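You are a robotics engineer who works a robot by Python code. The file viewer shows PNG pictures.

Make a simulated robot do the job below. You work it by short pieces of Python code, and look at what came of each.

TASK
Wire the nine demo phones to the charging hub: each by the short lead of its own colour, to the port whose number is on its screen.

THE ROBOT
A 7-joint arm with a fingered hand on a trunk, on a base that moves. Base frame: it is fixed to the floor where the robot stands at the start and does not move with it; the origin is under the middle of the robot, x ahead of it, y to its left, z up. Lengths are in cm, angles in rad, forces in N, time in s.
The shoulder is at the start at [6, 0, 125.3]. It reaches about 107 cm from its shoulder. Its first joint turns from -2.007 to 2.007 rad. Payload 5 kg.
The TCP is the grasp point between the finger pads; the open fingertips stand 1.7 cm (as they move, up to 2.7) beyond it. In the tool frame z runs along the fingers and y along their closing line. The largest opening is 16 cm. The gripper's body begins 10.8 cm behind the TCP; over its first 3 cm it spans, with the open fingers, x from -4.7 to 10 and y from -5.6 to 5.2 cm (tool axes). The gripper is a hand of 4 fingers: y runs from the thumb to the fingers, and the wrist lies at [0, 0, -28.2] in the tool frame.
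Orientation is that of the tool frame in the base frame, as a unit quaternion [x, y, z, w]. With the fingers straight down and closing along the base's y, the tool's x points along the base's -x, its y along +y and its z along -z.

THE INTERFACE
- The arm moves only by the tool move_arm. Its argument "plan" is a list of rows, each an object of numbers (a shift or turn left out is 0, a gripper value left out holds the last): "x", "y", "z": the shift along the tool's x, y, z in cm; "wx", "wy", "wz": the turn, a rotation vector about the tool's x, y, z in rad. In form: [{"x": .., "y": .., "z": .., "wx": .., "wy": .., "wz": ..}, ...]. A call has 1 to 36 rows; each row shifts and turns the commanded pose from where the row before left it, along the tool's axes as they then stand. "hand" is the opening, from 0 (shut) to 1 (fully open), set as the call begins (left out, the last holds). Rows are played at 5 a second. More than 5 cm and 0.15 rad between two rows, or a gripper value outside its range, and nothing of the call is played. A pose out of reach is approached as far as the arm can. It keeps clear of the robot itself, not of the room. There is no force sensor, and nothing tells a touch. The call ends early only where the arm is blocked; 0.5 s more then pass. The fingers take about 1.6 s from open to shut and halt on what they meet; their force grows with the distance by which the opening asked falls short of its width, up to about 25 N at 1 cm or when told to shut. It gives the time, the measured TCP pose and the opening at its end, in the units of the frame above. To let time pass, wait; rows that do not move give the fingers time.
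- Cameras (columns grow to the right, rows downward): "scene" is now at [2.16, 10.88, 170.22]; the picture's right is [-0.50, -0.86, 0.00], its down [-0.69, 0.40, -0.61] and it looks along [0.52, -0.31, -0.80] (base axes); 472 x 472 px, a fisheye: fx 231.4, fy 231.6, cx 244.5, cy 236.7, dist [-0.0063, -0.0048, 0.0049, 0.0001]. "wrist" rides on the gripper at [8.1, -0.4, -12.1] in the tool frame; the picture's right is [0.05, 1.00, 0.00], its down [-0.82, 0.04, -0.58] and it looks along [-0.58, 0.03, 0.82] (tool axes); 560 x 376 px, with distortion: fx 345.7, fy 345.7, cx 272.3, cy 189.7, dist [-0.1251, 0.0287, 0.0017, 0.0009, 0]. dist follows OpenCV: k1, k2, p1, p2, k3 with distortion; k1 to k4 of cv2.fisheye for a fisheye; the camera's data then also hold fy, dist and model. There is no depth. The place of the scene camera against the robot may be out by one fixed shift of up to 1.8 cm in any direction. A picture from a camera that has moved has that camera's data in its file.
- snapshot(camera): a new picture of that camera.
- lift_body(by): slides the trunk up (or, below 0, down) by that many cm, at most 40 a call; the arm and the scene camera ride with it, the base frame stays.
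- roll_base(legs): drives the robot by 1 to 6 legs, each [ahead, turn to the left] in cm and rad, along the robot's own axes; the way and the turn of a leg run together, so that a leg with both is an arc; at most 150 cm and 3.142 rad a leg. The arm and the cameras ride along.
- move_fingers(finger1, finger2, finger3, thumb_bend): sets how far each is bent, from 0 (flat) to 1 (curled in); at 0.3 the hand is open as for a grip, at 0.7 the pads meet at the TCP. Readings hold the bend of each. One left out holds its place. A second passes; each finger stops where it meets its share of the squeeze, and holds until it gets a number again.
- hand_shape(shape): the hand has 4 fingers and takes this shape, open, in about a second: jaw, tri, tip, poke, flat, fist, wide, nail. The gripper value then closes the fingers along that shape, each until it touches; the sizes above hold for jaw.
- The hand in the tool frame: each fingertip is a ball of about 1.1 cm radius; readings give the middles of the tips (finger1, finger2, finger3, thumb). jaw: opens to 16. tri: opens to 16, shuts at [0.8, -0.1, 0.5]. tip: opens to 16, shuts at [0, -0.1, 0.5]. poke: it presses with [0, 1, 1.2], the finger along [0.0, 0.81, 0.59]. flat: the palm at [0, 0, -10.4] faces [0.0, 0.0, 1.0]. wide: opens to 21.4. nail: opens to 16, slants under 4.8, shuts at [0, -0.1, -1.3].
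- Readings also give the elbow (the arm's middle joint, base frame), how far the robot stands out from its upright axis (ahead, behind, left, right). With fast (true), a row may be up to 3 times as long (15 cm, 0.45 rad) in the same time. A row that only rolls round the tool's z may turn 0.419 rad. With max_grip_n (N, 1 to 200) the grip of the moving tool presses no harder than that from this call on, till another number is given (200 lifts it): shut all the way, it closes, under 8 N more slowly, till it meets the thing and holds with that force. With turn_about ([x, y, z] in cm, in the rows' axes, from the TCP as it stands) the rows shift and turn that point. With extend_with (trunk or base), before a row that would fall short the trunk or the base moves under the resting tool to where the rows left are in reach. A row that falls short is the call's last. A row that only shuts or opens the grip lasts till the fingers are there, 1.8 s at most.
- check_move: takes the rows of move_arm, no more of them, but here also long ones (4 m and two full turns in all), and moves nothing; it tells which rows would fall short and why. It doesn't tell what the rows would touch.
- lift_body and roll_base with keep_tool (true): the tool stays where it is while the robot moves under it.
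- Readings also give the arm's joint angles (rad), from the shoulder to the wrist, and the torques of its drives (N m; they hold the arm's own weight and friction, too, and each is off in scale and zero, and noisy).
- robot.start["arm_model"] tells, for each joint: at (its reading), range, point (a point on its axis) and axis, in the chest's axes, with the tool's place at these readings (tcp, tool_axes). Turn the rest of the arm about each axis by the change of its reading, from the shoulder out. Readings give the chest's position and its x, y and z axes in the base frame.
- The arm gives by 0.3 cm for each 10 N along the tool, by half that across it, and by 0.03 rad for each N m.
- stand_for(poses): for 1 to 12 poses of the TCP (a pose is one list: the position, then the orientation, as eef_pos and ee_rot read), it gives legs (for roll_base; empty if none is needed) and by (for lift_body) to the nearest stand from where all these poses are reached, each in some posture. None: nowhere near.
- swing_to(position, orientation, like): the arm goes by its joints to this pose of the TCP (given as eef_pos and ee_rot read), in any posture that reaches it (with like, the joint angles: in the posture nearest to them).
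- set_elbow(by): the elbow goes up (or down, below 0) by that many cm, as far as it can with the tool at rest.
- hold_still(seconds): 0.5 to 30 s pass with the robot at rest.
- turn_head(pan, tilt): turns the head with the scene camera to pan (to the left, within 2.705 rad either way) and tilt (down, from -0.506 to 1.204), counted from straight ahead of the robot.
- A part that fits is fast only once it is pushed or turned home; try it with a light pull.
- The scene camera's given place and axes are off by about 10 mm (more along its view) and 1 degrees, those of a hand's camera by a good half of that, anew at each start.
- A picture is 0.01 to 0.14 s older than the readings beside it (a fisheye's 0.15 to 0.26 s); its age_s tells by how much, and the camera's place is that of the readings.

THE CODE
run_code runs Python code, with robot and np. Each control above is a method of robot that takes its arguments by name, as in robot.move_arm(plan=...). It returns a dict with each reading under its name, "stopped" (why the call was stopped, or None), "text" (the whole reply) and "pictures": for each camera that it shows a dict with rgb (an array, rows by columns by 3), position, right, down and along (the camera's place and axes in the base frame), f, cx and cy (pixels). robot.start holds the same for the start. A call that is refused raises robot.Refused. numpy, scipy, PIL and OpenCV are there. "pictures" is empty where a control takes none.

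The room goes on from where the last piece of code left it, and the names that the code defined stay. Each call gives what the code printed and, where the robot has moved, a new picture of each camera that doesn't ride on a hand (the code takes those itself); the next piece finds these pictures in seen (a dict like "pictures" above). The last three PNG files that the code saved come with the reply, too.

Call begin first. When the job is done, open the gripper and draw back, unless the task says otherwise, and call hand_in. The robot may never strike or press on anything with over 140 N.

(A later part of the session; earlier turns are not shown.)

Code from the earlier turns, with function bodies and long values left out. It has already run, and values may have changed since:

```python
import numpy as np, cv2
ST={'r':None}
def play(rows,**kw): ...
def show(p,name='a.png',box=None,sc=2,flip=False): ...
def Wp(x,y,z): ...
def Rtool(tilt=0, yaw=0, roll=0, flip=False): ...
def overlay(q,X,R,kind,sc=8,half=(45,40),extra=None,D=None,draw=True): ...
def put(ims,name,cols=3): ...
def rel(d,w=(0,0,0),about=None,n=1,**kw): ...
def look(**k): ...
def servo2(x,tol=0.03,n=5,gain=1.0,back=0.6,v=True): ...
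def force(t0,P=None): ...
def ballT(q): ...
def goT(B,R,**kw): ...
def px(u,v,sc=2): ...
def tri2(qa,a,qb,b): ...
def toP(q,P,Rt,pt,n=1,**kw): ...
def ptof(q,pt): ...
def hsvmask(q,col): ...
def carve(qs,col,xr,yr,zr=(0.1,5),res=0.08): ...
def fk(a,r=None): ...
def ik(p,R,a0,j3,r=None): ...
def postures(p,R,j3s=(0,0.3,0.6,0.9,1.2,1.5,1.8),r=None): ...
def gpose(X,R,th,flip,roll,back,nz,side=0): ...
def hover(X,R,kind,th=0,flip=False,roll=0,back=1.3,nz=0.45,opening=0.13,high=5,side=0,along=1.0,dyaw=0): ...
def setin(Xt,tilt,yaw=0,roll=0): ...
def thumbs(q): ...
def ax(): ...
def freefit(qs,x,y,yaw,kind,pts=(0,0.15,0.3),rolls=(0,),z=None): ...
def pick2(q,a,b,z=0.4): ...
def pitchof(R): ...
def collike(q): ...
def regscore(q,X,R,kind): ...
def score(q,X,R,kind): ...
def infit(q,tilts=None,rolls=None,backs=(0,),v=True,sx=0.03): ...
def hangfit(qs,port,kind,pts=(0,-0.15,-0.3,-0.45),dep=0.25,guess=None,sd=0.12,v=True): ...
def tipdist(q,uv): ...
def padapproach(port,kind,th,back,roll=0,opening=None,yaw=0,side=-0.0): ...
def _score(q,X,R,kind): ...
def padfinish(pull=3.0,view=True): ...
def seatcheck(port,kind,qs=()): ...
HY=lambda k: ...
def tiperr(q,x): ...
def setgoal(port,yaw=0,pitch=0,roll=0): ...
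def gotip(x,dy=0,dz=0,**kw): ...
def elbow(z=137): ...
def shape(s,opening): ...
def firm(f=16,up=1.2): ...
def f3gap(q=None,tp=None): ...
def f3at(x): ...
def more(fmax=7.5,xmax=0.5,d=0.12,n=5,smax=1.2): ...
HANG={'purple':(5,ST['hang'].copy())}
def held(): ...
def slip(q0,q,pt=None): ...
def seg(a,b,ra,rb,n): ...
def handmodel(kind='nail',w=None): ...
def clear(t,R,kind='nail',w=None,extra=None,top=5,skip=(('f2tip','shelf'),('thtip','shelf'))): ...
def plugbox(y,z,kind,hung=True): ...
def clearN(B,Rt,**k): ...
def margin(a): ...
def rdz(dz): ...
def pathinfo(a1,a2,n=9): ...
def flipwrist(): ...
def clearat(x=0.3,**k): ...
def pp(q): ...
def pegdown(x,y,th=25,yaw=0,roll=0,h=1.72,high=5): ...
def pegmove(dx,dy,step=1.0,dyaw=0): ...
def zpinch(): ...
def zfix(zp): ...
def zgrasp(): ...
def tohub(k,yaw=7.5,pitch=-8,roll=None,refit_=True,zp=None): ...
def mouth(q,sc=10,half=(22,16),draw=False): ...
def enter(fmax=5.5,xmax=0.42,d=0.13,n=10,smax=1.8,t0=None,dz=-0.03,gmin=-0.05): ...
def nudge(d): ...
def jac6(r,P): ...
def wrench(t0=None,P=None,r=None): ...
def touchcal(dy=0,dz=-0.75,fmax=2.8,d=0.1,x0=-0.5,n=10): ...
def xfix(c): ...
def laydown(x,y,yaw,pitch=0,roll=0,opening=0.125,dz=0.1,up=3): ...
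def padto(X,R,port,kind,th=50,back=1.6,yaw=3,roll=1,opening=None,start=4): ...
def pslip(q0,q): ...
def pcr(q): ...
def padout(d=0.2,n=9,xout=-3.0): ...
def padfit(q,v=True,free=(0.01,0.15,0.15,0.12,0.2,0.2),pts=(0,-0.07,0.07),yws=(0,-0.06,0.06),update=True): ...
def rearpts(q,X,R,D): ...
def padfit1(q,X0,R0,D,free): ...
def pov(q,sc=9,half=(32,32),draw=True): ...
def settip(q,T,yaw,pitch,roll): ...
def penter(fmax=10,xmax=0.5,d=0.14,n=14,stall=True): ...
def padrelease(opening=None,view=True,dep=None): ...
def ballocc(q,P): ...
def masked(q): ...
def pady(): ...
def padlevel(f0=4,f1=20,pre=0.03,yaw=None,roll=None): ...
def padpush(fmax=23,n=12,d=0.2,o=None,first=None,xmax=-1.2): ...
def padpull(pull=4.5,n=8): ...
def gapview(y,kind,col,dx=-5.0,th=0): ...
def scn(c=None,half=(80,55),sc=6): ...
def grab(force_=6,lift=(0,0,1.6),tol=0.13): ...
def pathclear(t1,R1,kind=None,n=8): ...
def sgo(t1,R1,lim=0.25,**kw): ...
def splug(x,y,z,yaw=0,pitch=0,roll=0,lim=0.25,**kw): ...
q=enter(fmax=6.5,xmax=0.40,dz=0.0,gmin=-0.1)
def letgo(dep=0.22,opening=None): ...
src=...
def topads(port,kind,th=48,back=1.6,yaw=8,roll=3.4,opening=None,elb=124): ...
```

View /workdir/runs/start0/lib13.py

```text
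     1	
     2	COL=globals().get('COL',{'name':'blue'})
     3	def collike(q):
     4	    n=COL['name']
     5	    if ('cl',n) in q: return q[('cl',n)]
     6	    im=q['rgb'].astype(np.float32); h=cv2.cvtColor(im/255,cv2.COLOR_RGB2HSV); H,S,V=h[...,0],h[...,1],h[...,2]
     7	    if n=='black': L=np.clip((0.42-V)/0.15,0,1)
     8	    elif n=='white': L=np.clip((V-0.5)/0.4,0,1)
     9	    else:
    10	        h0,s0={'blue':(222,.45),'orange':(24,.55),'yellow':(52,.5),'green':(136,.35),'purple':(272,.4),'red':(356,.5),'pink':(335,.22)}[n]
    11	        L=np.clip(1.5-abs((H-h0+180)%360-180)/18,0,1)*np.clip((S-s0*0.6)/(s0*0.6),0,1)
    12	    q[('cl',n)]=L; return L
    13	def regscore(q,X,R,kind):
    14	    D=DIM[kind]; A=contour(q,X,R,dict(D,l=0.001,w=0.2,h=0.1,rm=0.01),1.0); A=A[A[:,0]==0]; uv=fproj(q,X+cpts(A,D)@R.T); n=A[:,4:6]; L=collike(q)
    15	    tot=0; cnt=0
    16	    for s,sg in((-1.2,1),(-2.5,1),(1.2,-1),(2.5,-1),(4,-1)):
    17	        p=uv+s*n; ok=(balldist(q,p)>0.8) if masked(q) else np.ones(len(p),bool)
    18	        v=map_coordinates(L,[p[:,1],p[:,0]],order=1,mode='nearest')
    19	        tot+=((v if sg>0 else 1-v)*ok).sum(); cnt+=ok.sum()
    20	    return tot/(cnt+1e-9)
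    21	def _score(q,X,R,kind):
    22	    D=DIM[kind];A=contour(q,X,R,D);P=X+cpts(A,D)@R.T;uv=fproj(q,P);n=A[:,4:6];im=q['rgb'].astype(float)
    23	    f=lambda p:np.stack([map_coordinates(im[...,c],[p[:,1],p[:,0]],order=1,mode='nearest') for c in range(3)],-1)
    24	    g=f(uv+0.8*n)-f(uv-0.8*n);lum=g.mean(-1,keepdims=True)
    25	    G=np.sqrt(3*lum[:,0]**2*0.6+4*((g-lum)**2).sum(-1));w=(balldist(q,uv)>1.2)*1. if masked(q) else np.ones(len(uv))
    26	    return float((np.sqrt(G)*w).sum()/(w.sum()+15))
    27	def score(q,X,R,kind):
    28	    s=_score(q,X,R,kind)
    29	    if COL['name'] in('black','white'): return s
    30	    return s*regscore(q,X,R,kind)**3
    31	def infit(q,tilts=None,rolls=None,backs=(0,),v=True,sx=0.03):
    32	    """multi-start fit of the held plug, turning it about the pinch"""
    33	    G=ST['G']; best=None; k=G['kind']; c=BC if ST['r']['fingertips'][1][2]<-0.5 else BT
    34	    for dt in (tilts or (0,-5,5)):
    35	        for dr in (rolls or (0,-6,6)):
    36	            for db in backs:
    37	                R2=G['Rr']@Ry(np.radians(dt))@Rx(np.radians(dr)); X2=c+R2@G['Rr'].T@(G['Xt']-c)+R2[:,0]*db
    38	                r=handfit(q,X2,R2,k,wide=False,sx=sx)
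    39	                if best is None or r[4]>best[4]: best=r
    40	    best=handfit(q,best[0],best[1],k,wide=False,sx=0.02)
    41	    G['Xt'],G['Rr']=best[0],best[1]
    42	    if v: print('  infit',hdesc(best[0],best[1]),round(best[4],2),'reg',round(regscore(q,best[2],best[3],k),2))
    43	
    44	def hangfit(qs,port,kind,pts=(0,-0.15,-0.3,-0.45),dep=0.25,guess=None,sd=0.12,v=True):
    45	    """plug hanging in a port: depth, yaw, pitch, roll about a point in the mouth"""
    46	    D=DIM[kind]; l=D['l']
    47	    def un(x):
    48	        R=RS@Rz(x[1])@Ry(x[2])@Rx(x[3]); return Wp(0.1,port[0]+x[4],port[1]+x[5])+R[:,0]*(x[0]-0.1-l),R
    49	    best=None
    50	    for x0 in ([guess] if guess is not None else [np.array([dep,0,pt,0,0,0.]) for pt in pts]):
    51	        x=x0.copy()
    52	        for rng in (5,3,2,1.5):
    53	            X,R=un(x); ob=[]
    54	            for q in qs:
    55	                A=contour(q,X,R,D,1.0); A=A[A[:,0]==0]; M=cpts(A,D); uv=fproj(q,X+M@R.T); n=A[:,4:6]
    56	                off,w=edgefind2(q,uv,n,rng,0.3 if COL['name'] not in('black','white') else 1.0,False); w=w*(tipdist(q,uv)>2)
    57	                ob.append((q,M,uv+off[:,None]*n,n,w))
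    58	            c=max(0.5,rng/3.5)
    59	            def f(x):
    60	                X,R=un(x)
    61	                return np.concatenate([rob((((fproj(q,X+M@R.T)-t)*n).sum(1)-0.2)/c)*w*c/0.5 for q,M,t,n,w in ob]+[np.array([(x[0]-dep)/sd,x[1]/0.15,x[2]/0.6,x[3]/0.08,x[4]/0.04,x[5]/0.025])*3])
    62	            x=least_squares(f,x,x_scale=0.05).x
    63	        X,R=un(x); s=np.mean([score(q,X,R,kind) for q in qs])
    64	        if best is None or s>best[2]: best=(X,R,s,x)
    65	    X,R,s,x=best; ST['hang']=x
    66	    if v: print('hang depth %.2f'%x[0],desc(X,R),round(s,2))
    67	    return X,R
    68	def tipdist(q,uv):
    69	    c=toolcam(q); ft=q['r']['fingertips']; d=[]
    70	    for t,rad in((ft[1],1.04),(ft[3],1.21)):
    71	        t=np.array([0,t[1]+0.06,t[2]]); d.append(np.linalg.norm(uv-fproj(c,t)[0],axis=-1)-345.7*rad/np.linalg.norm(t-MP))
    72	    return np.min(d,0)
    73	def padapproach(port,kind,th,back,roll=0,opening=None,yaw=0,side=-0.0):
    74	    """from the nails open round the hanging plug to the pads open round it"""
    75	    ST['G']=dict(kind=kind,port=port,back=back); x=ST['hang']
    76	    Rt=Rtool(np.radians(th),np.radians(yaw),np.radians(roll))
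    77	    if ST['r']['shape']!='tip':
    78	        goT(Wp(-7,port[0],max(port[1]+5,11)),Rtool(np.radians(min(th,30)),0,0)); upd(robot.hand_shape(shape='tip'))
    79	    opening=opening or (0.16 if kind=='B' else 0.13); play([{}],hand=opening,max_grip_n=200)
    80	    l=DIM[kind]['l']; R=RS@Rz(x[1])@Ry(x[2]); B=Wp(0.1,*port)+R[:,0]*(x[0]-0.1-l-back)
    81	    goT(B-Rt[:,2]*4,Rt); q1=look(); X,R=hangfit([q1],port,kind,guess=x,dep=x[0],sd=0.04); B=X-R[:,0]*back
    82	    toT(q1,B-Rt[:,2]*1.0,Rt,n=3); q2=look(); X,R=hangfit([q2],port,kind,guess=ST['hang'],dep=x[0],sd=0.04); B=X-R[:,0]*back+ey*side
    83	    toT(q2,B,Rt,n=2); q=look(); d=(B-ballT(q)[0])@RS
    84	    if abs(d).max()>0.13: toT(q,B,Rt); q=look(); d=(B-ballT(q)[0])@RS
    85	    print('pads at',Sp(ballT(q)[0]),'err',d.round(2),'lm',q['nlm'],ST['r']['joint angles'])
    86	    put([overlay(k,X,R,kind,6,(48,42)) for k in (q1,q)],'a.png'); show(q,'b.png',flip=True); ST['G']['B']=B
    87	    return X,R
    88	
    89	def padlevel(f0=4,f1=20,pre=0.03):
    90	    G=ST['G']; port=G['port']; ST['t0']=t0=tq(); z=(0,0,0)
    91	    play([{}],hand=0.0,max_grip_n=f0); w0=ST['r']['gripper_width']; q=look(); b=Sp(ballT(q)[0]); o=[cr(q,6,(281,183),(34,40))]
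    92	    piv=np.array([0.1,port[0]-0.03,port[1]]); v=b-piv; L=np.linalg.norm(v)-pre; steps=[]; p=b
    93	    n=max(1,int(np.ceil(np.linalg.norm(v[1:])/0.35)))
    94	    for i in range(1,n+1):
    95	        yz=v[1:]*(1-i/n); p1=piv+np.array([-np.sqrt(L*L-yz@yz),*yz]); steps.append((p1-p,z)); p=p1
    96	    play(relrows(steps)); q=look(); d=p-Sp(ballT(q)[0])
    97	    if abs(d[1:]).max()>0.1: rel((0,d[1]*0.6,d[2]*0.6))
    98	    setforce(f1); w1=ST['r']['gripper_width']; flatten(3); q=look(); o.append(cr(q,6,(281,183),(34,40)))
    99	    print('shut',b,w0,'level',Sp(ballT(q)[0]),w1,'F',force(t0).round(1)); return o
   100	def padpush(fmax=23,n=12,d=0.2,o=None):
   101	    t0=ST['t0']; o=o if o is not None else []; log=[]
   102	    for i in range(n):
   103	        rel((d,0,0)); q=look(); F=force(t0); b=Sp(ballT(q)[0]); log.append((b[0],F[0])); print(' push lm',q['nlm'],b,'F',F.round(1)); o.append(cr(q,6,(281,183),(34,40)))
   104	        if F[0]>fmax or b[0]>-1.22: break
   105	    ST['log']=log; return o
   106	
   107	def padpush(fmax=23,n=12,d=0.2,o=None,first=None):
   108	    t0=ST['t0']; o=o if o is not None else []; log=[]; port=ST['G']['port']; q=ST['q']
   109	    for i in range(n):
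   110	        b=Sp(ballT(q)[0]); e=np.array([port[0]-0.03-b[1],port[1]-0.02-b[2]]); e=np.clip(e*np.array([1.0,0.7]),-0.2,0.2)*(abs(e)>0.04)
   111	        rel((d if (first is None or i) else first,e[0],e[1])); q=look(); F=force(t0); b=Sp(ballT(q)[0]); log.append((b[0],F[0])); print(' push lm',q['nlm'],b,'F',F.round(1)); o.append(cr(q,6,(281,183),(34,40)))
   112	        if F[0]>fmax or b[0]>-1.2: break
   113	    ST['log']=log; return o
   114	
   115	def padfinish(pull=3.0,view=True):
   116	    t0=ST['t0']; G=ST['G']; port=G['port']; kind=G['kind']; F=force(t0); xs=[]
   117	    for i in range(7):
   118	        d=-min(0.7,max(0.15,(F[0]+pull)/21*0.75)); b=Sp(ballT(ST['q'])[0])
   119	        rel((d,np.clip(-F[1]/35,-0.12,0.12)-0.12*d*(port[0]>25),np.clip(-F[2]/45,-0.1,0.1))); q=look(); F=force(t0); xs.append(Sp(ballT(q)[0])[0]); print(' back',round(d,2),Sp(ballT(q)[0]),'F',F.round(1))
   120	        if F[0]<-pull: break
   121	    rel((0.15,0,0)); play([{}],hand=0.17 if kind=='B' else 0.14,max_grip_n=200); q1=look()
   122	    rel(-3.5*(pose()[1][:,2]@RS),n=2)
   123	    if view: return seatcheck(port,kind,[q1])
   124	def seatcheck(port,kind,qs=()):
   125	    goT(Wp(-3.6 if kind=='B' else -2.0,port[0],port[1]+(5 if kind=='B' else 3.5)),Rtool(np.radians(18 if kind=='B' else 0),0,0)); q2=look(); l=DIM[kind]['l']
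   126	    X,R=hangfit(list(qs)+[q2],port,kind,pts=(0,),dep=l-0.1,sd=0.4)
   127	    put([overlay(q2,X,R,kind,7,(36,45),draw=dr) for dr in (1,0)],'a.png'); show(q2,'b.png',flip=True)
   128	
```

View /workdir/runs/start0/lib14.py

```text
     1	
     2	HY=lambda k:(5-k)*5.2
     3	def tiperr(q,x):
     4	    G=ST['G']; T,R=tipnow(q); d=np.array([x,*G['port']])-Sp(T); w=RS.T@Rot.from_matrix(G.get('Rg',RS)@R.T).as_rotvec(); return d,w
     5	def setgoal(port,yaw=0,pitch=0,roll=0):
     6	    G=ST['G']; G['port']=port; G['Rg']=RS@Rz(np.radians(yaw))@Ry(np.radians(pitch))@Rx(np.radians(roll))
     7	def gotip(x,dy=0,dz=0,**kw):
     8	    G=ST['G']; R=G['Rg']; X=Wp(x,G['port'][0]+dy,G['port'][1]+dz)-R[:,0]*DIM[G['kind']]['l']; return goto(*toolfor(X,R),**kw)
     9	def f3gap(q=None):
    10	    """clearance of the flat finger 3 from hub, upper shelf and phones"""
    11	    t,R=toolof(q) if q is not None else pose(); c=np.array(ST['r']['fingertips'][2]); out=[]
    12	    for s,r in((0,1.05),(1.5,1.08),(3,1.12),(4.5,1.2),(6,1.25)):
    13	        p=Sp(t+R@(c+s*np.array([0,-0.55,-0.83])))
    14	        for x0,y0,z0,z1 in((0,24.8,0,7),(0.6,42.7,8.3,9.5),(0,41.1,10.1,11.5)):
    15	            d=np.array([max(x0-p[0],0),max(abs(p[1])-y0,0),max(z0-p[2],p[2]-z1,0)]); out.append(np.linalg.norm(d)-r)
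    16	    return round(min(out),2)
    17	def elbow(z=137):
    18	    e=ST['r']['elbow'][2]
    19	    if abs(e-z)>3: upd(robot.set_elbow(by=float(z-e)))
    20	def shape(s,opening):
    21	    if ST['r']['shape']!=s: upd(robot.hand_shape(shape=s))
    22	    play([{}],hand=opening,max_grip_n=200)
    23	def firm(f=16,up=1.2):
    24	    G=ST['G']
    25	    if up: rel((0,0,up),n=2)
    26	    for k in (10,14,18):
    27	        if k<f: setforce(k)
    28	    setforce(f); flatten(4)
    29	    Xt,Rr=intool(G['q'][0],G['X'],G['R']); ft=ST['r']['fingertips']; tilt=Rot.from_matrix(np.diag([-1.,1,-1])@Rr).as_euler('YZX',degrees=True)[0]
    30	    setin([Xt[0],(ft[1][1]+ft[3][1])/2+0.15,Xt[2]],tilt,0,-2); print('  guess',hdesc(G['Xt'],G['Rr']))
    31	    q=look(); infit(q); print('  gap',gap(),desc(*plugnow(q))); return q
    32	
    33	def f3gap(q=None,tp=None):
    34	    t,R=tp if tp is not None else (toolof(q) if q is not None else pose()); c=np.array(ST['r']['fingertips'][2]); out=[]
    35	    for s,r in((0,1.05),(1.5,1.08),(3,1.12),(4.5,1.2),(6,1.25)):
    36	        p=Sp(t+R@(c+s*np.array([0,-0.55,-0.83])))
    37	        for x0,y0,z0,z1 in((0,24.8,0,7),(0.6,42.7,8.3,9.5),(0,41.1,10.1,11.5)):
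    38	            d=np.array([max(x0-p[0],0),max(abs(p[1])-y0,0),max(z0-p[2],p[2]-z1,0)]); out.append(np.linalg.norm(d)-r)
    39	    return round(float(min(out)),2)
    40	def f3at(x):
    41	    G=ST['G']; R=G['Rg']; return f3gap(tp=toolfor(Wp(x,*G['port'])-R[:,0]*DIM[G['kind']]['l'],R))
    42	def enter(fmax=3.5,xmax=0.45,d=0.14,n=9,smax=1.5):
    43	    G=ST['G']; q0=q=ST['q']; ST['t0']=t0=tq(); o=[]; c=tuple(fproj(q,tipnow(q)[0])[0].round().astype(int)-[0,(22 if G['kind']=='B' else 18)]); o.append(cr(q,5,c,(30,44)))
    44	    for i in range(n):
    45	        e=tiperr(q,0)[0][1:]; x=Sp(tipnow(q)[0])[0]; e=np.clip(e*0.45,-0.06,0.06)*(abs(e)>0.06)*(x<0.02)
    46	        rel((d,e[0],e[1])); q=look(); F=force(t0); s=slip(q0,q); T=Sp(tipnow(q)[0]); print(' enter lm',q['nlm'],'tip',T,'F',F.round(1),'slip',s.round(1),'f3',f3gap(q)); o.append(cr(q,5,c,(30,44)))
    47	        if abs(s[1])>smax or (F[0]>fmax and T[0]>-0.1) or T[0]>xmax: break
    48	    put(o[-5:],'a.png',cols=5); return q
    49	
    50	def more(fmax=7.5,xmax=0.5,d=0.12,n=5,smax=1.2):
    51	    q0=q=ST['q']; t0=ST['t0']
    52	    for i in range(n):
    53	        rel((d,0,0)); q=look(); F=force(t0); s=slip(q0,q); T=Sp(tipnow(q)[0]); g=f3gap(q); print(' more lm',q['nlm'],'tip',T,'F',F.round(1),'slip',s.round(1),'f3',g)
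    54	        if abs(s[1])>smax or F[0]>fmax or T[0]>xmax or g<0.0: break
    55	    return q
    56	def letgo(dep=0.25):
    57	    G=ST['G']; k=G['kind']; port=G['port']; F=force(ST['t0'])
    58	    if F[0]>2.5: rel((-(F[0]-1.5)/20,0,0))
    59	    play([{}],hand=0.13 if k=='B' else 0.11,max_grip_n=200); q1=look()
    60	    rel((-0.8,0,2.5),n=2); q2=look()
    61	    X,R=hangfit([q1,q2],port,k,dep=dep)
    62	    put([overlay(j,X,R,k,6,(36,50)) for j in (q1,q2)],'a.png'); show(q2,'b.png',flip=True); return X,R
    63	
    64	def grab(force_=6,lift=(0,0,1.6)):
    65	    G=ST['G']; B,Rt=gpose(G['X'],G['R'],G['th'],G['flip'],G['roll'],G['back'],G['nz'],G['side']); t0=tq()
    66	    toN(ST['q'],B,Rt,n=2); q0=look(); d=(B-ballof(q0)[0])@RS; F=force(t0)
    67	    if q0['nlm']>=3 and F[2]>-2 and (abs(d[:2]).max()>0.2 or abs(d[2])>0.1): toN(q0,B-RS@(d*0.35),Rt); q0=look(); F=force(t0)
    68	    print('down lm',q0['nlm'],'N',Sp(ballof(q0)[0]),'err',((B-ballof(q0)[0])@RS).round(2),'F',F.round(1))
    69	    play([{}],hand=0.0,max_grip_n=force_); q1=snap(); w1=ST['r']['gripper_width']
    70	    rel(lift,n=max(1,int(round(np.linalg.norm(lift)/0.8)))); q2=look(); print('width',w1,ST['r']['gripper_width'],'held',held())
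    71	    G['q']=(q0,q1,q2); put([crop(q) for q in (q0,q1,q2)],'c.png'); show(q2,'b.png',flip=True)
    72	def held():
    73	    w=gap() if ST['r']['shape']=='fingers' else ST['r']['gripper_width']
    74	    return (0.45<w<1.15) if ST['G']['kind']=='B' else (0.0<w<0.6)
    75	
    76	def tohub(k,yaw=7.5,pitch=-10,roll=None,refit_=True):
    77	    G=ST['G']; r=Rot.from_matrix(np.diag([-1.,1,-1])@G['Rr']).as_euler('YZX',degrees=True)[2]
    78	    setgoal((HY(k),4.0),yaw,pitch,float(np.clip(r+1,-2.5,2.5)) if roll is None else roll); print('f3 at 0.3:',f3at(0.3))
    79	    gotip(-3.0,dz=1.0); gotip(-2.0); q=look()
    80	    if refit_: infit(q,tilts=(0,-3),rolls=(0,))
    81	    gotip(-1.0); q=servo2(-0.35,tol=0.06,n=3); put([ov(q),ov(q,draw=False)],'c.png'); show(q,'b.png',flip=True); return q
    82	
    83	def slip(q0,q,pt=None):
    84	    G=ST['G']; D=DIM[G['kind']]; X,R=plugnow(q0); c=fproj(q0,X+R@np.array([-D['L'],0,D['H']*0.2]))[0].round().astype(int)
    85	    w=int(D['W']*12.5*0.7); h=5 if G['kind']=='S' else 6; m=7
    86	    f=lambda k:cv2.resize(k.astype(np.float32),None,fx=4,fy=4,interpolation=cv2.INTER_CUBIC)
    87	    a=f(q0['rgb'][c[1]-h:c[1]+h,c[0]-w:c[0]+w]); b=f(q['rgb'][c[1]-h-m:c[1]+h+m,c[0]-w-m:c[0]+w+m])
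    88	    s=subpix(cv2.matchTemplate(b,a,cv2.TM_CCOEFF_NORMED))
    89	    return np.array([9,9,0.]) if s is None else np.array([s[0]/4,s[1]/4,s[2]])
    90	def enter(fmax=5.5,xmax=0.42,d=0.13,n=10,smax=1.8,t0=None):
    91	    G=ST['G']; q0=q=ST['q']; ST['t0']=t0=tq() if t0 is None else t0; o=[]; c=tuple(fproj(q,tipnow(q)[0])[0].round().astype(int)-[0,(22 if G['kind']=='B' else 18)]); o.append(cr(q,5,c,(30,44)))
    92	    for i in range(n):
    93	        e=tiperr(q,0)[0][1:]; x=Sp(tipnow(q)[0])[0]; e=np.clip(e*0.45,-0.06,0.06)*(abs(e)>0.06)*(x<0.02)
    94	        rel((d,e[0],e[1])); qp=q; q=look(); F=force(t0); s=slip(qp,q); T=Sp(tipnow(q)[0]); g=f3gap(q); print(' enter lm',q['nlm'],'tip',T,'F',F.round(1),'slip',s.round(1),'f3',g); o.append(cr(q,5,c,(30,44)))
    95	        if (abs(s[1])>smax and T[0]>0.1) or (F[0]>fmax and T[0]>-0.2) or T[0]>xmax or g<-0.05: break
    96	    put(o[-5:],'a.png',cols=5); return q
    97	
```

View /workdir/runs/start0/lib15.py

```text
     1	
     2	def seg(a,b,ra,rb,n): 
     3	    t=np.linspace(0,1,n)[:,None]; return np.c_[np.array(a)*(1-t)+np.array(b)*t,ra*(1-t)+rb*t]
     4	def handmodel(kind='nail',w=None):
     5	    """spheres (tool frame) by part"""
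     6	    if kind=='nail':
     7	        o=0 if w is None else (w-2.1)/2
     8	        f2=[(0,2.2+o,-1.2),(0,4.61+o*.9,-2.11),(0,6.75+o*.5,-5.58),(0,4.3,-10.6)]; th=[(0,-2.2-o,-1.36),(0,-4.47-o*.9,-2.12),(0,-6.85-o*.5,-5.43),(0,-4,-11)]
     9	    else:
    10	        o=0 if w is None else (w-2.6)/2
    11	        f2=[(0,2.4+o,0.6),(0,4.2+o*.9,-1.3),(0,5.9+o*.5,-5.0),(0,4.3,-10.6)]; th=[(0,-2.5-o,0.4),(0,-3.7-o*.9,-1.6),(0,-5.6-o*.5,-5.2),(0,-4,-11)]
    12	    M={'f2tip':seg(f2[0],f2[1],1.05,1.25,4),'f2':np.vstack([seg(f2[1],f2[2],1.25,1.35,5),seg(f2[2],f2[3],1.35,1.4,6)]),
    13	       'thtip':seg(th[0],th[1],1.2,1.3,4),'th':np.vstack([seg(th[1],th[2],1.3,1.75,5),seg(th[2],th[3],1.75,1.8,6)])}
    14	    for nm,x in(('f1',3),('f3',-3)): M[nm]=seg((x,12.4,-1.45),(x,4.3,-10.6),1.05,1.45,12)
    15	    M['palm']=np.array([(x,y,z,1.2) for x in(-3.6,0,3,6,8.8) for y in(-4.4,0,4) for z in(-12,-15)])
    16	    return M
    17	BOX={'hub':((0,-24.8,0),(14,24.8,7)),'upper':((0.6,-42.7,8.3),(18,42.7,9.5)),'phones':((0,-41.1,10.1),(16,41.1,11.5)),'shelf':((-22.4,-42.7,-2),(18,42.7,0))}
    18	PLUGS={}
    19	def clear(t,R,kind='nail',w=None,extra=None,top=5,skip=(('f2tip','shelf'),('thtip','shelf'))):
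    20	    out=[]; B=dict(BOX); B.update(PLUGS); B.update(extra or {})
    21	    for nm,S in handmodel(kind,w).items():
    22	        P=(t+S[:,:3]@R.T-O)@RS
    23	        for bn,(lo,hi) in B.items():
    24	            if (nm,bn) in skip: continue
    25	            d=np.linalg.norm(np.maximum(np.maximum(np.array(lo)-P,P-np.array(hi)),0),axis=1)-S[:,3]; out.append((round(float(d.min()),2),nm,bn))
    26	    return sorted(out)[:top]
    27	def plugbox(y,z,kind,hung=True):
    28	    return ((-3.0,y-0.85,z-0.5),(0,y+0.85,z+0.45)) if kind=='B' and hung else ((-2.4,y-0.8,z-0.4),(0,y+0.8,z+0.4)) if kind=='B' else ((-2.5,y-0.55,z-0.5),(0,y+0.55,z+0.35))
    29	def clearN(B,Rt,**k): return clear(B-Rt@BC,Rt,**k)
    30	def margin(a): 
    31	    a=np.array(a); return float(np.minimum(a-RNG[:,0],RNG[:,1]-a).min())
    32	
    33	def flipwrist():
    34	    a=np.array(ST['r']['joint angles']); s=np.sign(a[5])
    35	    t,Q,P=fk([1.2,-0.2,1.2,1.95,-1.0,0.4,-1.9],rdz(ST['chest0']-ST['r']['chest position'][2])); p,R=pose()
    36	    if Sp(p)[2]<15: goto(Wp(min(Sp(p)[0],-10),Sp(p)[1],18))
    37	    goto(t,Q); a=np.array(ST['r']['joint angles']); print('before',a)
    38	    b=a.copy(); b[4]=wrap(b[4]+np.pi); b[5]=-b[5]; b[6]=wrap(b[6]+np.pi); info=pathinfo(a,b,7); print(info.T)
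    39	    if info[:,4].min()<15 or info[:,3].max()>9 or margin(b)<0.02: print('not safe'); return
    40	    upd(robot.swing_to(position=ST['r']['eef_pos'],orientation=ST['r']['ee_rot'],like=[float(v) for v in b])); print('after',ST['r']['joint angles'])
    41	
    42	def clearat(x=0.3,**k):
    43	    G=ST['G']; R=G['Rg']; return clear(*toolfor(Wp(x,*G['port'])-R[:,0]*DIM[G['kind']]['l'],R),w=gap(),**k)
    44	
    45	PB=np.array([0,0.39,0.45])
    46	def pegdown(x,y,th=25,yaw=0,roll=0,h=1.72,high=5):
    47	    Rt=Rtool(np.radians(th),np.radians(yaw),np.radians(roll)); P=Wp(x,y,h)
    48	    if ST['r']['shape']!='poke': upd(robot.hand_shape(shape='poke'))
    49	    goto(P+[0,0,high]-Rt@PB-ex_*1.0,Rt); goto(P+[0,0,1.4]-Rt@PB,Rt,step=2); q=look(); t0=ST['t0']=tq()
    50	    toP(q,P+[0,0,0.3],Rt,PB,n=2); q=look(); print(' peg',q['nlm'],Sp(ptof(q,PB)[0]),force(t0).round(1))
    51	    toP(q,P,Rt,PB); q=look(); F=force(t0); print(' peg',q['nlm'],Sp(ptof(q,PB)[0]),F.round(1))
    52	    if F[2]<-2: rel((0,0,-F[2]/33+0.03)); q=look(); print(' peg',q['nlm'],Sp(ptof(q,PB)[0]),force(t0).round(1))
    53	    return q
    54	def pegmove(dx,dy,step=1.0,dyaw=0):
    55	    rel((dx,dy,0),(0,0,np.radians(dyaw)),about=pose()[0]+pose()[1]@PB,n=max(1,int(np.ceil(np.hypot(dx,dy)/step)))); q=look(); print(' peg',q['nlm'],Sp(ptof(q,PB)[0]),force(ST['t0']).round(1)); return q
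    56	ex_=RS[:,0].copy()
    57	
    58	PB=np.array([0,0.06,0.4])
    59	def pp(q): return O+RS@ptof(q,PB)
    60	def pegdown(x,y,th=25,yaw=0,roll=0,h=1.72,high=5):
    61	    Rt=Rtool(np.radians(th),np.radians(yaw),np.radians(roll)); P=Wp(x,y,h)
    62	    if ST['r']['shape']!='poke': upd(robot.hand_shape(shape='poke')); upd(robot.hold_still(seconds=1.0))
    63	    if high: goto(P+[0,0,high]-Rt@PB-ex_*1.0,Rt)
    64	    goto(P+[0,0,1.6]-Rt@PB-ex_*0.6,Rt,step=2); q=look(); t0=ST['t0']=tq()
    65	    for dz,n in ((0.35,2),(0,1)):
    66	        t,Rc=toolof(q); rel((P+[0,0,dz]-(t+Rc@PB))@RS,RS.T@Rot.from_matrix(Rt@Rc.T).as_rotvec(),about=pose()[0]+pose()[1]@PB,n=n); q=look(); F=force(t0); print(' peg',q['nlm'],ptof(q,PB),F.round(1))
    67	    if F[2]<-2: rel((0,0,-F[2]/33+0.03)); q=look(); print(' peg',q['nlm'],ptof(q,PB),force(t0).round(1))
    68	    return q
    69	def pegmove(dx,dy,step=1.0,dyaw=0):
    70	    rel((dx,dy,0),(0,0,np.radians(dyaw)),about=pose()[0]+pose()[1]@PB,n=max(1,int(np.ceil(np.hypot(dx,dy)/step)))); q=look(); print(' peg',q['nlm'],ptof(q,PB),force(ST['t0']).round(1)); return q
    71	
    72	def zpinch():
    73	    G=ST['G']; a=G['Rr'][:,0]; return float(G['Xt'][2]-a[2]*G['Xt'][0]/a[0])
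    74	def zfix(zp):
    75	    """slide the held plug along the camera's ray till its axis is at zp in the pinch"""
    76	    G=ST['G']; z0=zpinch()
    77	    for i in range(4):
    78	        c=G['Xt']+G['Rr'][:,0]*0.2; v=(c-MP)/np.linalg.norm(c-MP); z=zpinch(); G['Xt']=G['Xt']+v*0.01; k=(zpinch()-z)/0.01; G['Xt']=G['Xt']+v*((zp-z)/k-0.01)
    79	    print('  zfix %.2f -> %.2f'%(z0,zpinch()),hdesc(G['Xt'],G['Rr']))
    80	def zgrasp():
    81	    G=ST['G']; q0=G['q'][0]; X=G['X'].copy(); X[2]=O[2]+DIM[G['kind']]['H']/2; Xt,Rr=intool(q0,X,level(G['R'])); a=Rr[:,0]; return float(Xt[2]-a[2]*Xt[0]/a[0])
    82	
    83	def tohub(k,yaw=7.5,pitch=-8,roll=None,refit_=True,zp=None):
    84	    G=ST['G']; r=Rot.from_matrix(np.diag([-1.,1,-1])@G['Rr']).as_euler('YZX',degrees=True)[2]
    85	    setgoal((HY(k),4.0),yaw,pitch,float(np.clip(r+1,-2.5,2.5)) if roll is None else roll)
    86	    gotip(-3.0,dz=1.0); gotip(-2.0); q=look()
    87	    if refit_:
    88	        infit(q,tilts=(0,-3),rolls=(0,))
    89	        if zp is not None: zfix(zp)
    90	    print(clearat(0.3),f3at(0.3))
    91	    gotip(-1.0); q=servo2(-0.35,tol=0.06,n=3); put([ov(q),ov(q,draw=False)],'c.png'); show(q,'b.png',flip=True); return q
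    92	
    93	def mouth(q,sc=10,half=(22,16),draw=False):
    94	    G=ST['G']; c=fproj(q,Wp(0,*G['port']))[0].round().astype(int); im=q['rgb'][c[1]-half[1]:c[1]+half[1],c[0]-half[0]:c[0]+half[0]].astype(np.float32)
    95	    im=cv2.resize(im,None,fx=sc,fy=sc,interpolation=cv2.INTER_CUBIC); im=np.clip(im/max(30,np.percentile(im.max(2),80))*190,0,255).astype(np.uint8)
    96	    for u in fproj(q,portrect(*G['port'],G['kind'])): cv2.circle(im,tuple(int(v) for v in (u-(c-half)+0.5)*sc-0.5),2,(0,255,0),-1)
    97	    return np.ascontiguousarray(im[::-1,::-1])
    98	def enter(fmax=5.5,xmax=0.42,d=0.13,n=10,smax=1.8,t0=None,dz=-0.03,gmin=-0.05):
    99	    G=ST['G']; q0=q=ST['q']; ST['t0']=t0=tq() if t0 is None else t0; o=[mouth(q)]
   100	    for i in range(n):
   101	        e=tiperr(q,0)[0][1:]+[0,dz]; x=Sp(tipnow(q)[0])[0]; e=np.clip(e*0.45,-0.06,0.06)*(abs(e)>0.05)*(x<0.02)
   102	        rel((d,e[0],e[1])); qp=q; q=look(); F=force(t0); s=slip(qp,q); T=Sp(tipnow(q)[0]); g=f3gap(q); print(' enter lm',q['nlm'],'tip',T,'F',F.round(1),'slip',s.round(1),'f3',g); o.append(mouth(q))
   103	        if (abs(s[1])>smax and T[0]>0.1) or (F[0]>fmax and T[0]>-0.2) or T[0]>xmax or g<gmin: break
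   104	    put(o[-8:],'a.png',cols=4); return q
   105	
   106	def nudge(d):
   107	    q0=ST['q']; rel(d); q=look(); F=force(ST['t0']); print(' nudge',d,'lm',q['nlm'],'tip',Sp(tipnow(q)[0]),'F',F.round(1),'slip',slip(q0,q).round(1),'f3',f3gap(q)); return q
   108	
   109	def jac6(r,P):
   110	    C=np.array(r['chest axes']).T; c=np.array(r['chest position']); Rr=np.eye(3); t=np.zeros(3); J=[]
   111	    for a0,p,ax,a in zip(AM['at'],AM['point'],AM['axis'],r['joint angles']):
   112	        p=Rr@np.array(p)+t; ax=Rr@np.array(ax); J.append(np.r_[np.cross(C@ax,P-(c+C@p))/100@RS,C@ax@RS])
   113	        Q=Rot.from_rotvec(ax*(a-a0)).as_matrix(); Rr=Q@Rr; t=Q@(t-p)+p
   114	    return np.array(J)
   115	def wrench(t0=None,P=None,r=None):
   116	    r=r or ST['r']; t0=ST['t0'] if t0 is None else t0; P=pose()[0]+pose()[1]@BC if P is None else P
   117	    J=jac6(r,P); dt=np.array(r['joint torques'])-t0; w=np.linalg.lstsq(J*TW[:,None],dt*TW,rcond=None)[0]; w[3:]*=100; return w.round(1)
   118	
   119	def touchcal(dy=0,dz=-0.75,fmax=2.8,d=0.1,x0=-0.5,n=10):
   120	    """touch the flat face with the held plug's tip; returns the estimated x of its foremost corner at the stall"""
   121	    G=ST['G']; D=DIM[G['kind']]; gotip(x0-0.6,dy,dz); rel((0.3,0,0)); rel((0.3,0,0)); q=look(); t0=ST['t0']=tq(); xs=[]
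   122	    for i in range(n):
   123	        rel((d,0,0)); q=look(); F=force(t0); T,R=tipnow(q); c=max(Sp(T+R@np.array([0,a*(D['w']/2-0.03),b*(D['h']/2-0.03)]))[0] for a in(1,-1) for b in(1,-1)); xs.append(c)
   124	        print(' touch lm',q['nlm'],'tip',Sp(T),'corner %.3f'%c,'F',F.round(1),'f3',f3gap(q))
   125	        if F[0]>fmax and i>0 and xs[-1]-xs[-2]<0.05: break
   126	    rel((-0.8,0,0)); return xs[-1]
   127	def xfix(c):
   128	    """the tip read c when it stood on the face: slide it along the camera's ray"""
   129	    G=ST['G']; t,R=pose(); p=G['Xt']+G['Rr'][:,0]*DIM[G['kind']]['l']; v=(p-MP)/np.linalg.norm(p-MP); G['Xt']=G['Xt']-v*c/((R@v)@ex); print('  xfix',hdesc(G['Xt'],G['Rr']),'zp %.2f'%zpinch())
   130	
   131	def laydown(x,y,yaw,pitch=0,roll=0,opening=0.125,dz=0.1,up=3):
   132	    G=ST['G']; R=RS@Rz(np.radians(yaw))@Ry(np.radians(pitch))@Rx(np.radians(roll)); h=DIM[G['kind']]['H']/2+dz
   133	    goto(*toolfor(Wp(x,y,h+1.3),R),step=2.5); q=look(); t0=tq(); X,_=plugnow(q); rel((Wp(x,y,h)-X)@RS,n=2); q=look(); print(' lay',q['nlm'],desc(*plugnow(q)),force(t0).round(1))
   134	    X,R=plugnow(q)
   135	    if ST['r']['shape']=='fingers': upd(robot.hand_shape(shape='nail')) if False else None
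   136	    play([{}],hand=opening,max_grip_n=200); q=look(); rel((0,0,up),n=2); X[2]=O[2]+DIM[G['kind']]['H']/2; return X,level(R)
   137	
```

View /workdir/runs/start0/lib16.py

```text
     1	
     2	def padto(X,R,port,kind,th=50,back=1.6,yaw=3,roll=1,opening=None,start=4):
     3	    G=ST['G']=dict(kind=kind,port=port,back=back,th=th); Rt=Rtool(np.radians(th),np.radians(yaw),np.radians(roll))
     4	    opening=opening or (0.14 if kind=='B' else 0.115); shape('tip',opening); B=X-R[:,0]*back; ft=ST['r']['fingertips']; B=B-Rt[:,1]*((ft[1][1]+ft[3][1])/2+0.12)
     5	    print(clear(B-Rt@BT,Rt,'tip',opening*16,top=4))
     6	    goT(B-Rt[:,2]*start,Rt); q1=look(); toT(q1,B-Rt[:,2]*1.2,Rt,n=3); q2=look(); t0=tq(); toT(q2,B,Rt,n=2); q=look(); d=(B-ballT(q)[0])@RS
     7	    if abs(d).max()>0.12: toT(q,B-RS@d*0.3,Rt); q=look(); d=(B-ballT(q)[0])@RS
     8	    print('pads at',Sp(ballT(q)[0]),'err',d.round(2),'lm',q['nlm'],'F',force(t0).round(1),ST['r']['joint angles'])
     9	    put([overlay(k,X,R,kind,6,(48,42)) for k in (q1,q)],'a.png'); show(q,'b.png',flip=True); G['B']=B; G['X'],G['R']=X,R
    10	def padlevel(f0=4,f1=20,pre=0.03,yaw=0.5,roll=0):
    11	    G=ST['G']; port=G['port']; ST['t0']=t0=tq(); z=(0,0,0)
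    12	    play([{}],hand=0.0,max_grip_n=f0); w0=ST['r']['gripper_width']; q=look(); b,Rc=ballT(q); b=Sp(b); o=[cr(q,6,(281,183),(34,40))]
    13	    piv=np.array([0.1,port[0]-0.03,port[1]]); v=b-piv; L=np.linalg.norm(v)-pre; steps=[]; p=b
    14	    w=RS.T@Rot.from_matrix(Rtool(np.radians(G['th']),np.radians(yaw),np.radians(roll))@Rc.T).as_rotvec()
    15	    n=max(2,int(np.ceil(np.linalg.norm(v[1:])/0.25)))
    16	    for i in range(1,n+1):
    17	        yz=v[1:]*(1-i/n); p1=piv+np.array([-np.sqrt(L*L-yz@yz),*yz]); steps.append((p1-p,w/n)); p=p1
    18	    play(relrows(steps,about=pose()[0]+pose()[1]@BT)); q=look(); d=p-Sp(ballT(q)[0]); o.append(cr(q,6,(281,183),(34,40)))
    19	    if abs(d[1:]).max()>0.1: rel((0,d[1]*0.6,d[2]*0.6))
    20	    setforce(f1); w1=ST['r']['gripper_width']; flatten(3); q=look(); o.append(cr(q,6,(281,183),(34,40)))
    21	    print('shut',b,w0,'level',Sp(ballT(q)[0]),w1,'F',force(t0).round(1),ST['r']['bend']); return o
    22	
    23	def pslip(q0,q):
    24	    """shift (cm, shelf y and z) of the pad-held plug's rear face between two pictures"""
    25	    G=ST['G']; c=G.get('rc',(285,171)); w,h,m=(17,10,8) if G['kind']=='B' else (12,8,8)
    26	    f=lambda k:cv2.resize(k.astype(np.float32),None,fx=4,fy=4,interpolation=cv2.INTER_CUBIC)
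    27	    a=f(q0['rgb'][c[1]-h:c[1]+h,c[0]-w:c[0]+w]); b=f(q['rgb'][c[1]-h-m:c[1]+h+m,c[0]-w-m:c[0]+w+m])
    28	    s=subpix(cv2.matchTemplate(b,a,cv2.TM_CCOEFF_NORMED))
    29	    return np.array([9,9,0.]) if s is None else np.array([s[0]/4,s[1]/4,s[2]])
    30	def pcr(q): return cr(q,6,(281,183),(34,40))
    31	def padout(d=0.2,n=9,xout=-3.0):
    32	    G=ST['G']; t0=ST['t0']; o=[pcr(ST['q'])]; q0=ST['q']; F=force(t0); log=[]
    33	    for i in range(n):
    34	        rel((-d,np.clip(-F[1]/50,-0.06,0.06),np.clip(-F[2]/50,-0.06,0.06))); q=look(); F=force(t0); b=Sp(ballT(q)[0]); log.append((b,F,q)); print(' out lm',q['nlm'],b,'F',F.round(1),'slip',pslip(q0,q).round(1)); o.append(pcr(q))
    35	        if b[0]<xout: break
    36	    G['log']=log; return o
    37	
    38	def padfit(q,v=True,free=(0.01,0.15,0.15,0.12,0.2,0.2),pts=(0,-0.07,0.07),yws=(0,-0.06,0.06),update=True):
    39	    """pose of the pad-held plug from its outline, rear face edges included"""
    40	    G=ST['G']; k=G['kind']; D=DIM[k]; X,R=plugnow(q); t,Rt=toolof(q); c=t+Rt@BT; best=None
    41	    for pt in pts:
    42	        for yw in yws:
    43	            R2=R@Rz(yw)@Ry(pt); X2=c+R2@R.T@(X-c)
    44	            Xn,Rn,s=padfit1(q,X2,R2,D,free)
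    45	            if best is None or s>best[2]: best=(Xn,Rn,s)
    46	    Xt,Rr=intool(q,*best[:2])
    47	    if update: G['Xt'],G['Rr']=Xt,Rr
    48	    if v: print('  padfit',hdesc(Xt,Rr),'tip in tool',(Xt+Rr[:,0]*D['l']).round(2),round(best[2],2))
    49	    return best
    50	def rearpts(q,X,R,D):
    51	    """samples on the rear face's rim and on the front top edge, with their outward normals"""
    52	    L,W,H,r=D['L'],D['W'],D['H'],0.05; P=[]; N=[]; wt=[]
    53	    for y in np.linspace(-W/2+0.15,W/2-0.15,14):
    54	        if abs(y)>0.33: P.append((-L+0.04,y,-H/2)); N.append((0,0,-1)); wt.append(1)
    55	        P.append((-0.06,y,H/2)); N.append((0,0,1)); wt.append(1)
    56	        if abs(y)>0.25: P.append((-L+0.035,y,H/2-0.035)); N.append((0,0,1)); wt.append(0.6)
    57	    for z in np.linspace(-H/2+0.13,H/2-0.13,7):
    58	        for s in(1,-1): P.append((-L+0.06,s*W/2,z)); N.append((0,s,0)); wt.append(1)
    59	    for x in np.linspace(-L+0.2,-0.15,10):
    60	        for s in(1,-1): P.append((x,s*(W/2-0.03),H/2-0.03)); N.append((0,s*0.5,0.87)); wt.append(0.7)
    61	    P=np.array(P); N=np.array(N,float); uv=fproj(q,X+P@R.T); n=fproj(q,X+(P+0.01*N)@R.T)-uv
    62	    side=np.abs(N[:,1])==0.5; tg=fproj(q,X+(P+[0.01,0,0])@R.T)-uv; m=np.c_[-tg[:,1],tg[:,0]]; m*=np.sign((m*n).sum(1))[:,None]; n[side]=m[side]
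    63	    n/=np.linalg.norm(n,axis=1)[:,None]
    64	    t,Rt=toolof(q); ft=q['r']['fingertips']; o=q['position']; d=X+P@R.T-o; Ld=np.linalg.norm(d,axis=1); d/=Ld[:,None]; w=np.array(wt,float)
    65	    for c,rad in((ft[1],1.06),(ft[3],1.23)):
    66	        c=t+Rt@np.array([0,c[1]+0.06,c[2]]); s=d@(c-o); mm=np.linalg.norm(o+d*s[:,None]-c,axis=1); w*=~((mm<rad)&(s-np.sqrt(np.maximum(rad*rad-mm*mm,0))<Ld-0.05))
    67	    return P,uv,n,w
    68	def padfit1(q,X0,R0,D,free):
    69	    sg=np.array(free); x=np.zeros(6); un=lambda x:(X0+R0@x[:3],R0@Rot.from_rotvec(x[3:]).as_matrix())
    70	    for rng in (3,2,1.5,1.5):
    71	        P,uv,n,w0=rearpts(q,*un(x),D); off,w=edgefind2(q,uv,n,rng,1.0 if COL['name'] in('black','white') else 0.5,False); w=np.sqrt(w)*w0; tg=uv+off[:,None]*n; c=max(0.4,rng/3.5)
    72	        def f(x):
    73	            X,R=un(x); return np.r_[rob(((fproj(q,X+P@R.T)-tg)*n).sum(1)/c)*w*c/0.4,x/sg*3]
    74	        r=least_squares(f,x,x_scale=0.05); x=r.x
    75	    X,R=un(x); P,uv,n,w0=rearpts(q,X,R,D); off,w=edgefind2(q,uv,n,1.5,1.0,False)
    76	    return X,R,float((np.sqrt(w)*w0*np.exp(-off**2/0.5)).sum()/(w0.sum()+10))
    77	def pov(q,sc=9,half=(32,32),draw=True):
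    78	    G=ST['G']; X,R=plugnow(q); c=np.array([283,178]); im=cv2.resize(q['rgb'][c[1]-half[1]:c[1]+half[1],c[0]-half[0]:c[0]+half[0]],None,fx=sc,fy=sc,interpolation=cv2.INTER_CUBIC)
    79	    im=np.clip(im*min(3,max(1,170/np.percentile(im.max(2),85))),0,255).astype(np.uint8); T=lambda u:tuple(int(v) for v in (u-(c-half)+0.5)*sc-0.5)
    80	    if draw:
    81	        P,uv,n,w=rearpts(q,X,R,DIM[G['kind']])
    82	        for u,k in zip(uv,w):
    83	            if k>0: cv2.circle(im,T(u),2,(0,255,255),-1)
    84	        for u in fproj(q,portrect(*G['port'],G['kind'])): cv2.circle(im,T(u),2,(0,255,0),-1)
    85	    return np.ascontiguousarray(im[::-1,::-1])
    86	
    87	def settip(q,T,yaw,pitch,roll):
    88	    """the held plug's tip is at T (shelf) in picture q, with these angles"""
    89	    G=ST['G']; R=RS@Rz(np.radians(yaw))@Ry(np.radians(pitch))@Rx(np.radians(roll)); G['Xt'],G['Rr']=intool(q,Wp(*T)-R[:,0]*DIM[G['kind']]['l'],R); print('  settip',hdesc(G['Xt'],G['Rr']))
    90	def penter(fmax=10,xmax=0.5,d=0.14,n=14,stall=True):
    91	    G=ST['G']; q0=q=ST['q']; ST['t0']=t0=tq(); o=[pcr(q)]; F=np.zeros(3)
    92	    for i in range(n):
    93	        T=Sp(tipnow(q)[0]); e=tiperr(q,0)[0][1:]
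    94	        e=np.clip(e*0.5,-0.06,0.06)*(abs(e)>0.04) if (T[0]<0.02 and F[0]<2.5) else np.clip(-F[1:]/60,-0.04,0.04)*(abs(F[1:])>1.2)
    95	        rel((d,e[0],e[1])); q=look(); F=force(t0); T=Sp(tipnow(q)[0]); print(' enter lm',q['nlm'],'tip',T,'ball',Sp(ballT(q)[0])[0],'F',F.round(1),'slip',pslip(q0,q).round(1)); o.append(pcr(q))
    96	        if F[0]>fmax or T[0]>xmax or (stall and F[0]>5 and T[0]<0.08): break
    97	    put(o[-8:],'a.png',cols=4); return q
    98	
    99	def padrelease(opening=None,view=True,dep=None):
   100	    G=ST['G']; kind=G['kind']; F=force(ST['t0'])
   101	    if F[0]>2.5: rel((-(F[0]-1.0)/25,0,0))
   102	    play([{}],hand=opening or (0.135 if kind=='B' else 0.11),max_grip_n=200); q1=look()
   103	    rel(-1.5*(pose()[1][:,2]@RS)+[0,0,0.5],n=1); rel(-2.5*(pose()[1][:,2]@RS)+[0,0,1],n=1)
   104	    if view:
   105	        port=(G['port'][0],4.0 if kind=='B' else 10.775); goT(Wp(-4.2 if kind=='B' else -3.0,port[0],port[1]+(5.5 if kind=='B' else 3.5)),Rtool(np.radians(22 if kind=='B' else 5),np.radians(3),0)); q2=look(); l=DIM[kind]['l']
   106	        X,R=hangfit([q1,q2],port,kind,pts=(0,-0.08),dep=dep or l-0.1,sd=0.4)
   107	        put([overlay(q2,X,R,kind,7,(36,45),draw=dr) for dr in (1,0)],'a.png'); show(q2,'b.png',flip=True); return X,R
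   108	
   109	def ballocc(q,P):
   110	    if q['r']['fingertips'][1][1]>3 or q['r']['shape'] not in('nail','fingers','tip'): return np.ones(len(P))
   111	    if q['r']['fingertips'][1][2]>-0.3:
   112	        t,R=toolof(q);ft=q['r']['fingertips'];w=np.ones(len(P));o=q['position']; d=P-o;L=np.linalg.norm(d,axis=1);d=d/L[:,None]
   113	        for c,r in((ft[1],1.08),(ft[3],1.25)):
   114	            c=t+R@(np.array([0,c[1]+0.06,c[2]]));s=d@(c-o);m=np.linalg.norm(o+d*s[:,None]-c,axis=1); w*=~((m<r)&(s-np.sqrt(np.maximum(r*r-m*m,0))<L-0.05))
   115	        return w
   116	    return (balldist(q,fproj(q,P))>-1.5).astype(float)
   117	def masked(q): return q['r']['shape'] in('nail','fingers') and q['r']['fingertips'][1][1]<3 and q['r']['fingertips'][1][2]<-0.3
   118	
   119	def pady():
   120	    ft=ST['r']['fingertips']; return -((ft[1][1]-1.04)+(ft[3][1]+1.21))/2
   121	def padlevel(f0=4,f1=20,pre=0.03,yaw=None,roll=None):
   122	    G=ST['G']; port=G['port']; ST['t0']=t0=tq(); z=(0,0,0); th=np.radians(G['th'])
   123	    yaw=4.5*np.sin(th) if yaw is None else yaw; roll=4.5*np.cos(th) if roll is None else roll
   124	    play([{}],hand=0.0,max_grip_n=f0); w0=ST['r']['gripper_width']; q=look(); b,Rc=ballT(q); b=Sp(b); o=[pcr(q)]
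   125	    piv=np.array([0.1,port[0]+pady(),port[1]]); v=b-piv; L=np.linalg.norm(v)-pre; steps=[]; p=b
   126	    w=RS.T@Rot.from_matrix(Rtool(th,np.radians(yaw),np.radians(roll))@Rc.T).as_rotvec()
   127	    n=max(2,int(np.ceil(np.linalg.norm(v[1:])/0.25)))
   128	    for i in range(1,n+1):
   129	        yz=v[1:]*(1-i/n); p1=piv+np.array([-np.sqrt(L*L-yz@yz),*yz]); steps.append((p1-p,w/n)); p=p1
   130	    play(relrows(steps,about=pose()[0]+pose()[1]@BT)); q=look(); d=p-Sp(ballT(q)[0]); o.append(pcr(q))
   131	    if abs(d[1:]).max()>0.1: rel((0,d[1]*0.6,d[2]*0.6))
   132	    setforce(f1); w1=ST['r']['gripper_width']; flatten(3); q=look(); o.append(pcr(q))
   133	    print('shut',b,w0,'level',Sp(ballT(q)[0]),w1,'F',force(t0).round(1),ST['r']['bend'],round(pady(),2)); return o
   134	def padpush(fmax=23,n=12,d=0.2,o=None,first=None,xmax=-1.2):
   135	    t0=ST['t0']; o=o if o is not None else []; log=[]; port=ST['G']['port']; q0=q=ST['q']
   136	    for i in range(n):
   137	        b=Sp(ballT(q)[0]); e=np.array([port[0]+pady()-b[1],port[1]-0.02-b[2]]); e=np.clip(e*np.array([0.8,0.7]),-0.15,0.15)*(abs(e)>0.04)
   138	        rel((d if (first is None or i) else first,e[0],e[1])); q=look(); F=force(t0); b=Sp(ballT(q)[0]); log.append((b[0],F[0])); print(' push lm',q['nlm'],b,'F',F.round(1),'slip',pslip(q0,q).round(1),'f3',f3gap(q)); o.append(pcr(q))
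   139	        if F[0]>fmax or b[0]>xmax: break
   140	    ST['log']=log; return o
   141	
   142	def padpull(pull=4.5,n=8):
   143	    t0=ST['t0']; F=force(t0)
   144	    for i in range(n):
   145	        d=-min(0.7,max(0.12,(F[0]+pull)/23*0.75))
   146	        rel((d,np.clip(-F[1]/40,-0.1,0.1),np.clip(-F[2]/50,-0.08,0.08))); q=look(); F=force(t0); print(' back',round(d,2),Sp(ballT(q)[0]),'F',F.round(1))
   147	        if F[0]<-pull+0.7: break
   148	    rel((min(0.25,-F[0]/25),0,0)) if F[0]<0 else None
   149	
   150	def gapview(y,kind,col,dx=-5.0,th=0):
   151	    z=4.0 if kind=='B' else 10.775; goT(Wp(dx,y,z+6.5 if kind=='B' else z+4),Rtool(np.radians(th),np.radians(0),0)); q=look(); COL['name']=col; l=DIM[kind]['l']
   152	    X,R=hangfit([q],(y,z),kind,pts=(0,),dep=l-0.12,sd=0.3)
   153	    C=Wp(-1.0,y,z+DIM[kind]['H']/2); im=patch(q,C,-ey,-ex,3.0,4.4,0.01,False)[0]; im=np.clip(im*1.0*max(1,min(3,170/np.percentile(im.max(2),80))),0,255).astype(np.uint8).copy()
   154	    cv2.line(im,(0,120),(25,120),(0,255,0),1); cv2.line(im,(275,120),(300,120),(0,255,0),1); cv2.putText(im,'%s %.2f'%(col,ST['hang'][0]),(5,20),0,0.6,(255,255,0),2); return im
   155	
   156	def scn(c=None,half=(80,55),sc=6):
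   157	    p=snap('scene'); c=Wp(-10,0,8) if c is None else c; u=proj(p,c)[0].round().astype(int); big=cv2.copyMakeBorder(p['rgb'],150,150,150,150,cv2.BORDER_CONSTANT)
   158	    return cv2.resize(big[u[1]+150-half[1]:u[1]+150+half[1],u[0]+150-half[0]:u[0]+150+half[0]],None,fx=sc,fy=sc,interpolation=cv2.INTER_CUBIC)
   159	
   160	def grab(force_=6,lift=(0,0,1.6),tol=0.13):
   161	    G=ST['G']; gp=lambda:gpose(G['X'],G['R'],G['th'],G['flip'],G['roll'],G['back'],G['nz'],G['side']); B,Rt=gp(); t0=tq()
   162	    toN(ST['q'],B,Rt,n=2)
   163	    for i in range(3):
   164	        q0=look(); F=force(t0)
   165	        X,R,D,e=refit(q0,G['X'],G['R'],G['kind'],False,along=0.25)
   166	        if np.linalg.norm(X-G['X'])<0.45: G['X'],G['R']=X,R
   167	        B,Rt=gp(); dw=B-ballof(q0)[0]; d=level(G['R']).T@dw
   168	        print('down lm',q0['nlm'],'N',Sp(ballof(q0)[0]),'err(plug axes)',d.round(2),'F',F.round(1))
   169	        if i==2 or F[2]<-2.5 or (abs(d[0])<tol and abs(d[1])<0.22 and abs(d[2])<0.1): break
   170	        rel(dw@RS*0.75)
   171	    play([{}],hand=0.0,max_grip_n=force_); q1=snap(); w1=ST['r']['gripper_width']
   172	    rel(lift,n=max(1,int(round(np.linalg.norm(lift)/0.8)))); q2=look(); print('width',w1,ST['r']['gripper_width'],'held',held())
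   173	    G['q']=(q0,q1,q2); put([crop(q) for q in (q0,q1,q2)],'c.png'); show(q2,'b.png',flip=True)
   174	
   175	def pathclear(t1,R1,kind=None,n=8):
   176	    p,R=pose(); rv=Rot.from_matrix(R.T@R1).as_rotvec(); kind=kind or ('nail' if ST['r']['fingertips'][1][2]<-0.3 else 'tip')
   177	    return min(clear(p+(t1-p)*s,R@Rot.from_rotvec(rv*s).as_matrix(),kind,gap(),top=1)[0] for s in np.linspace(1/n,1,n))
   178	def sgo(t1,R1,lim=0.25,**kw):
   179	    c=pathclear(t1,R1)
   180	    if c[0]<lim: raise RuntimeError('path too tight %s'%(c,))
   181	    return goto(t1,R1,**kw)
   182	def splug(x,y,z,yaw=0,pitch=0,roll=0,lim=0.25,**kw):
   183	    return sgo(*toolfor(Wp(x,y,z),RS@Rz(np.radians(yaw))@Ry(np.radians(pitch))@Rx(np.radians(roll))),lim=lim,**kw)
   184	
   185	def letgo(dep=0.22,opening=None):
   186	    G=ST['G']; k=G['kind']; port=G['port']; F=force(ST['t0'])
   187	    if F[0]>2.5: rel((-(F[0]-2.0)/25,0,0))
   188	    play([{}],hand=opening or (0.11 if k=='B' else 0.09),max_grip_n=200); q1=look()
   189	    rel((-0.2,0,1.2),n=1); rel((-0.8,0,1.5),n=1); q2=look()
   190	    X,R=hangfit([q1,q2],port,k,dep=dep)
   191	    put([overlay(j,X,R,k,6,(36,50)) for j in (q1,q2)],'a.png'); show(q2,'b.png',flip=True); return X,R
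   192	
   193	def topads(port,kind,th=48,back=1.6,yaw=8,roll=3.4,opening=None,elb=124):
   194	    x=ST['hang'].copy()
   195	    goT(Wp(-7.5,port[0],max(port[1]+6,11.5)),Rtool(np.radians(28),np.radians(5),np.radians(3))); shape('tip',opening or (0.14 if kind=='B' else 0.115))
   196	    if elb: elbow(elb)
   197	    goT(Wp(-6.5,port[0],port[1]+4.5),Rtool(np.radians(th-6),np.radians(yaw-1),np.radians(roll))); q1=look()
   198	    X,R=hangfit([q1],port,kind,guess=x,dep=x[0],sd=0.04)
   199	    padto(X,R,port,kind,th=th,back=back,yaw=yaw,roll=roll,opening=opening)
   200	
```

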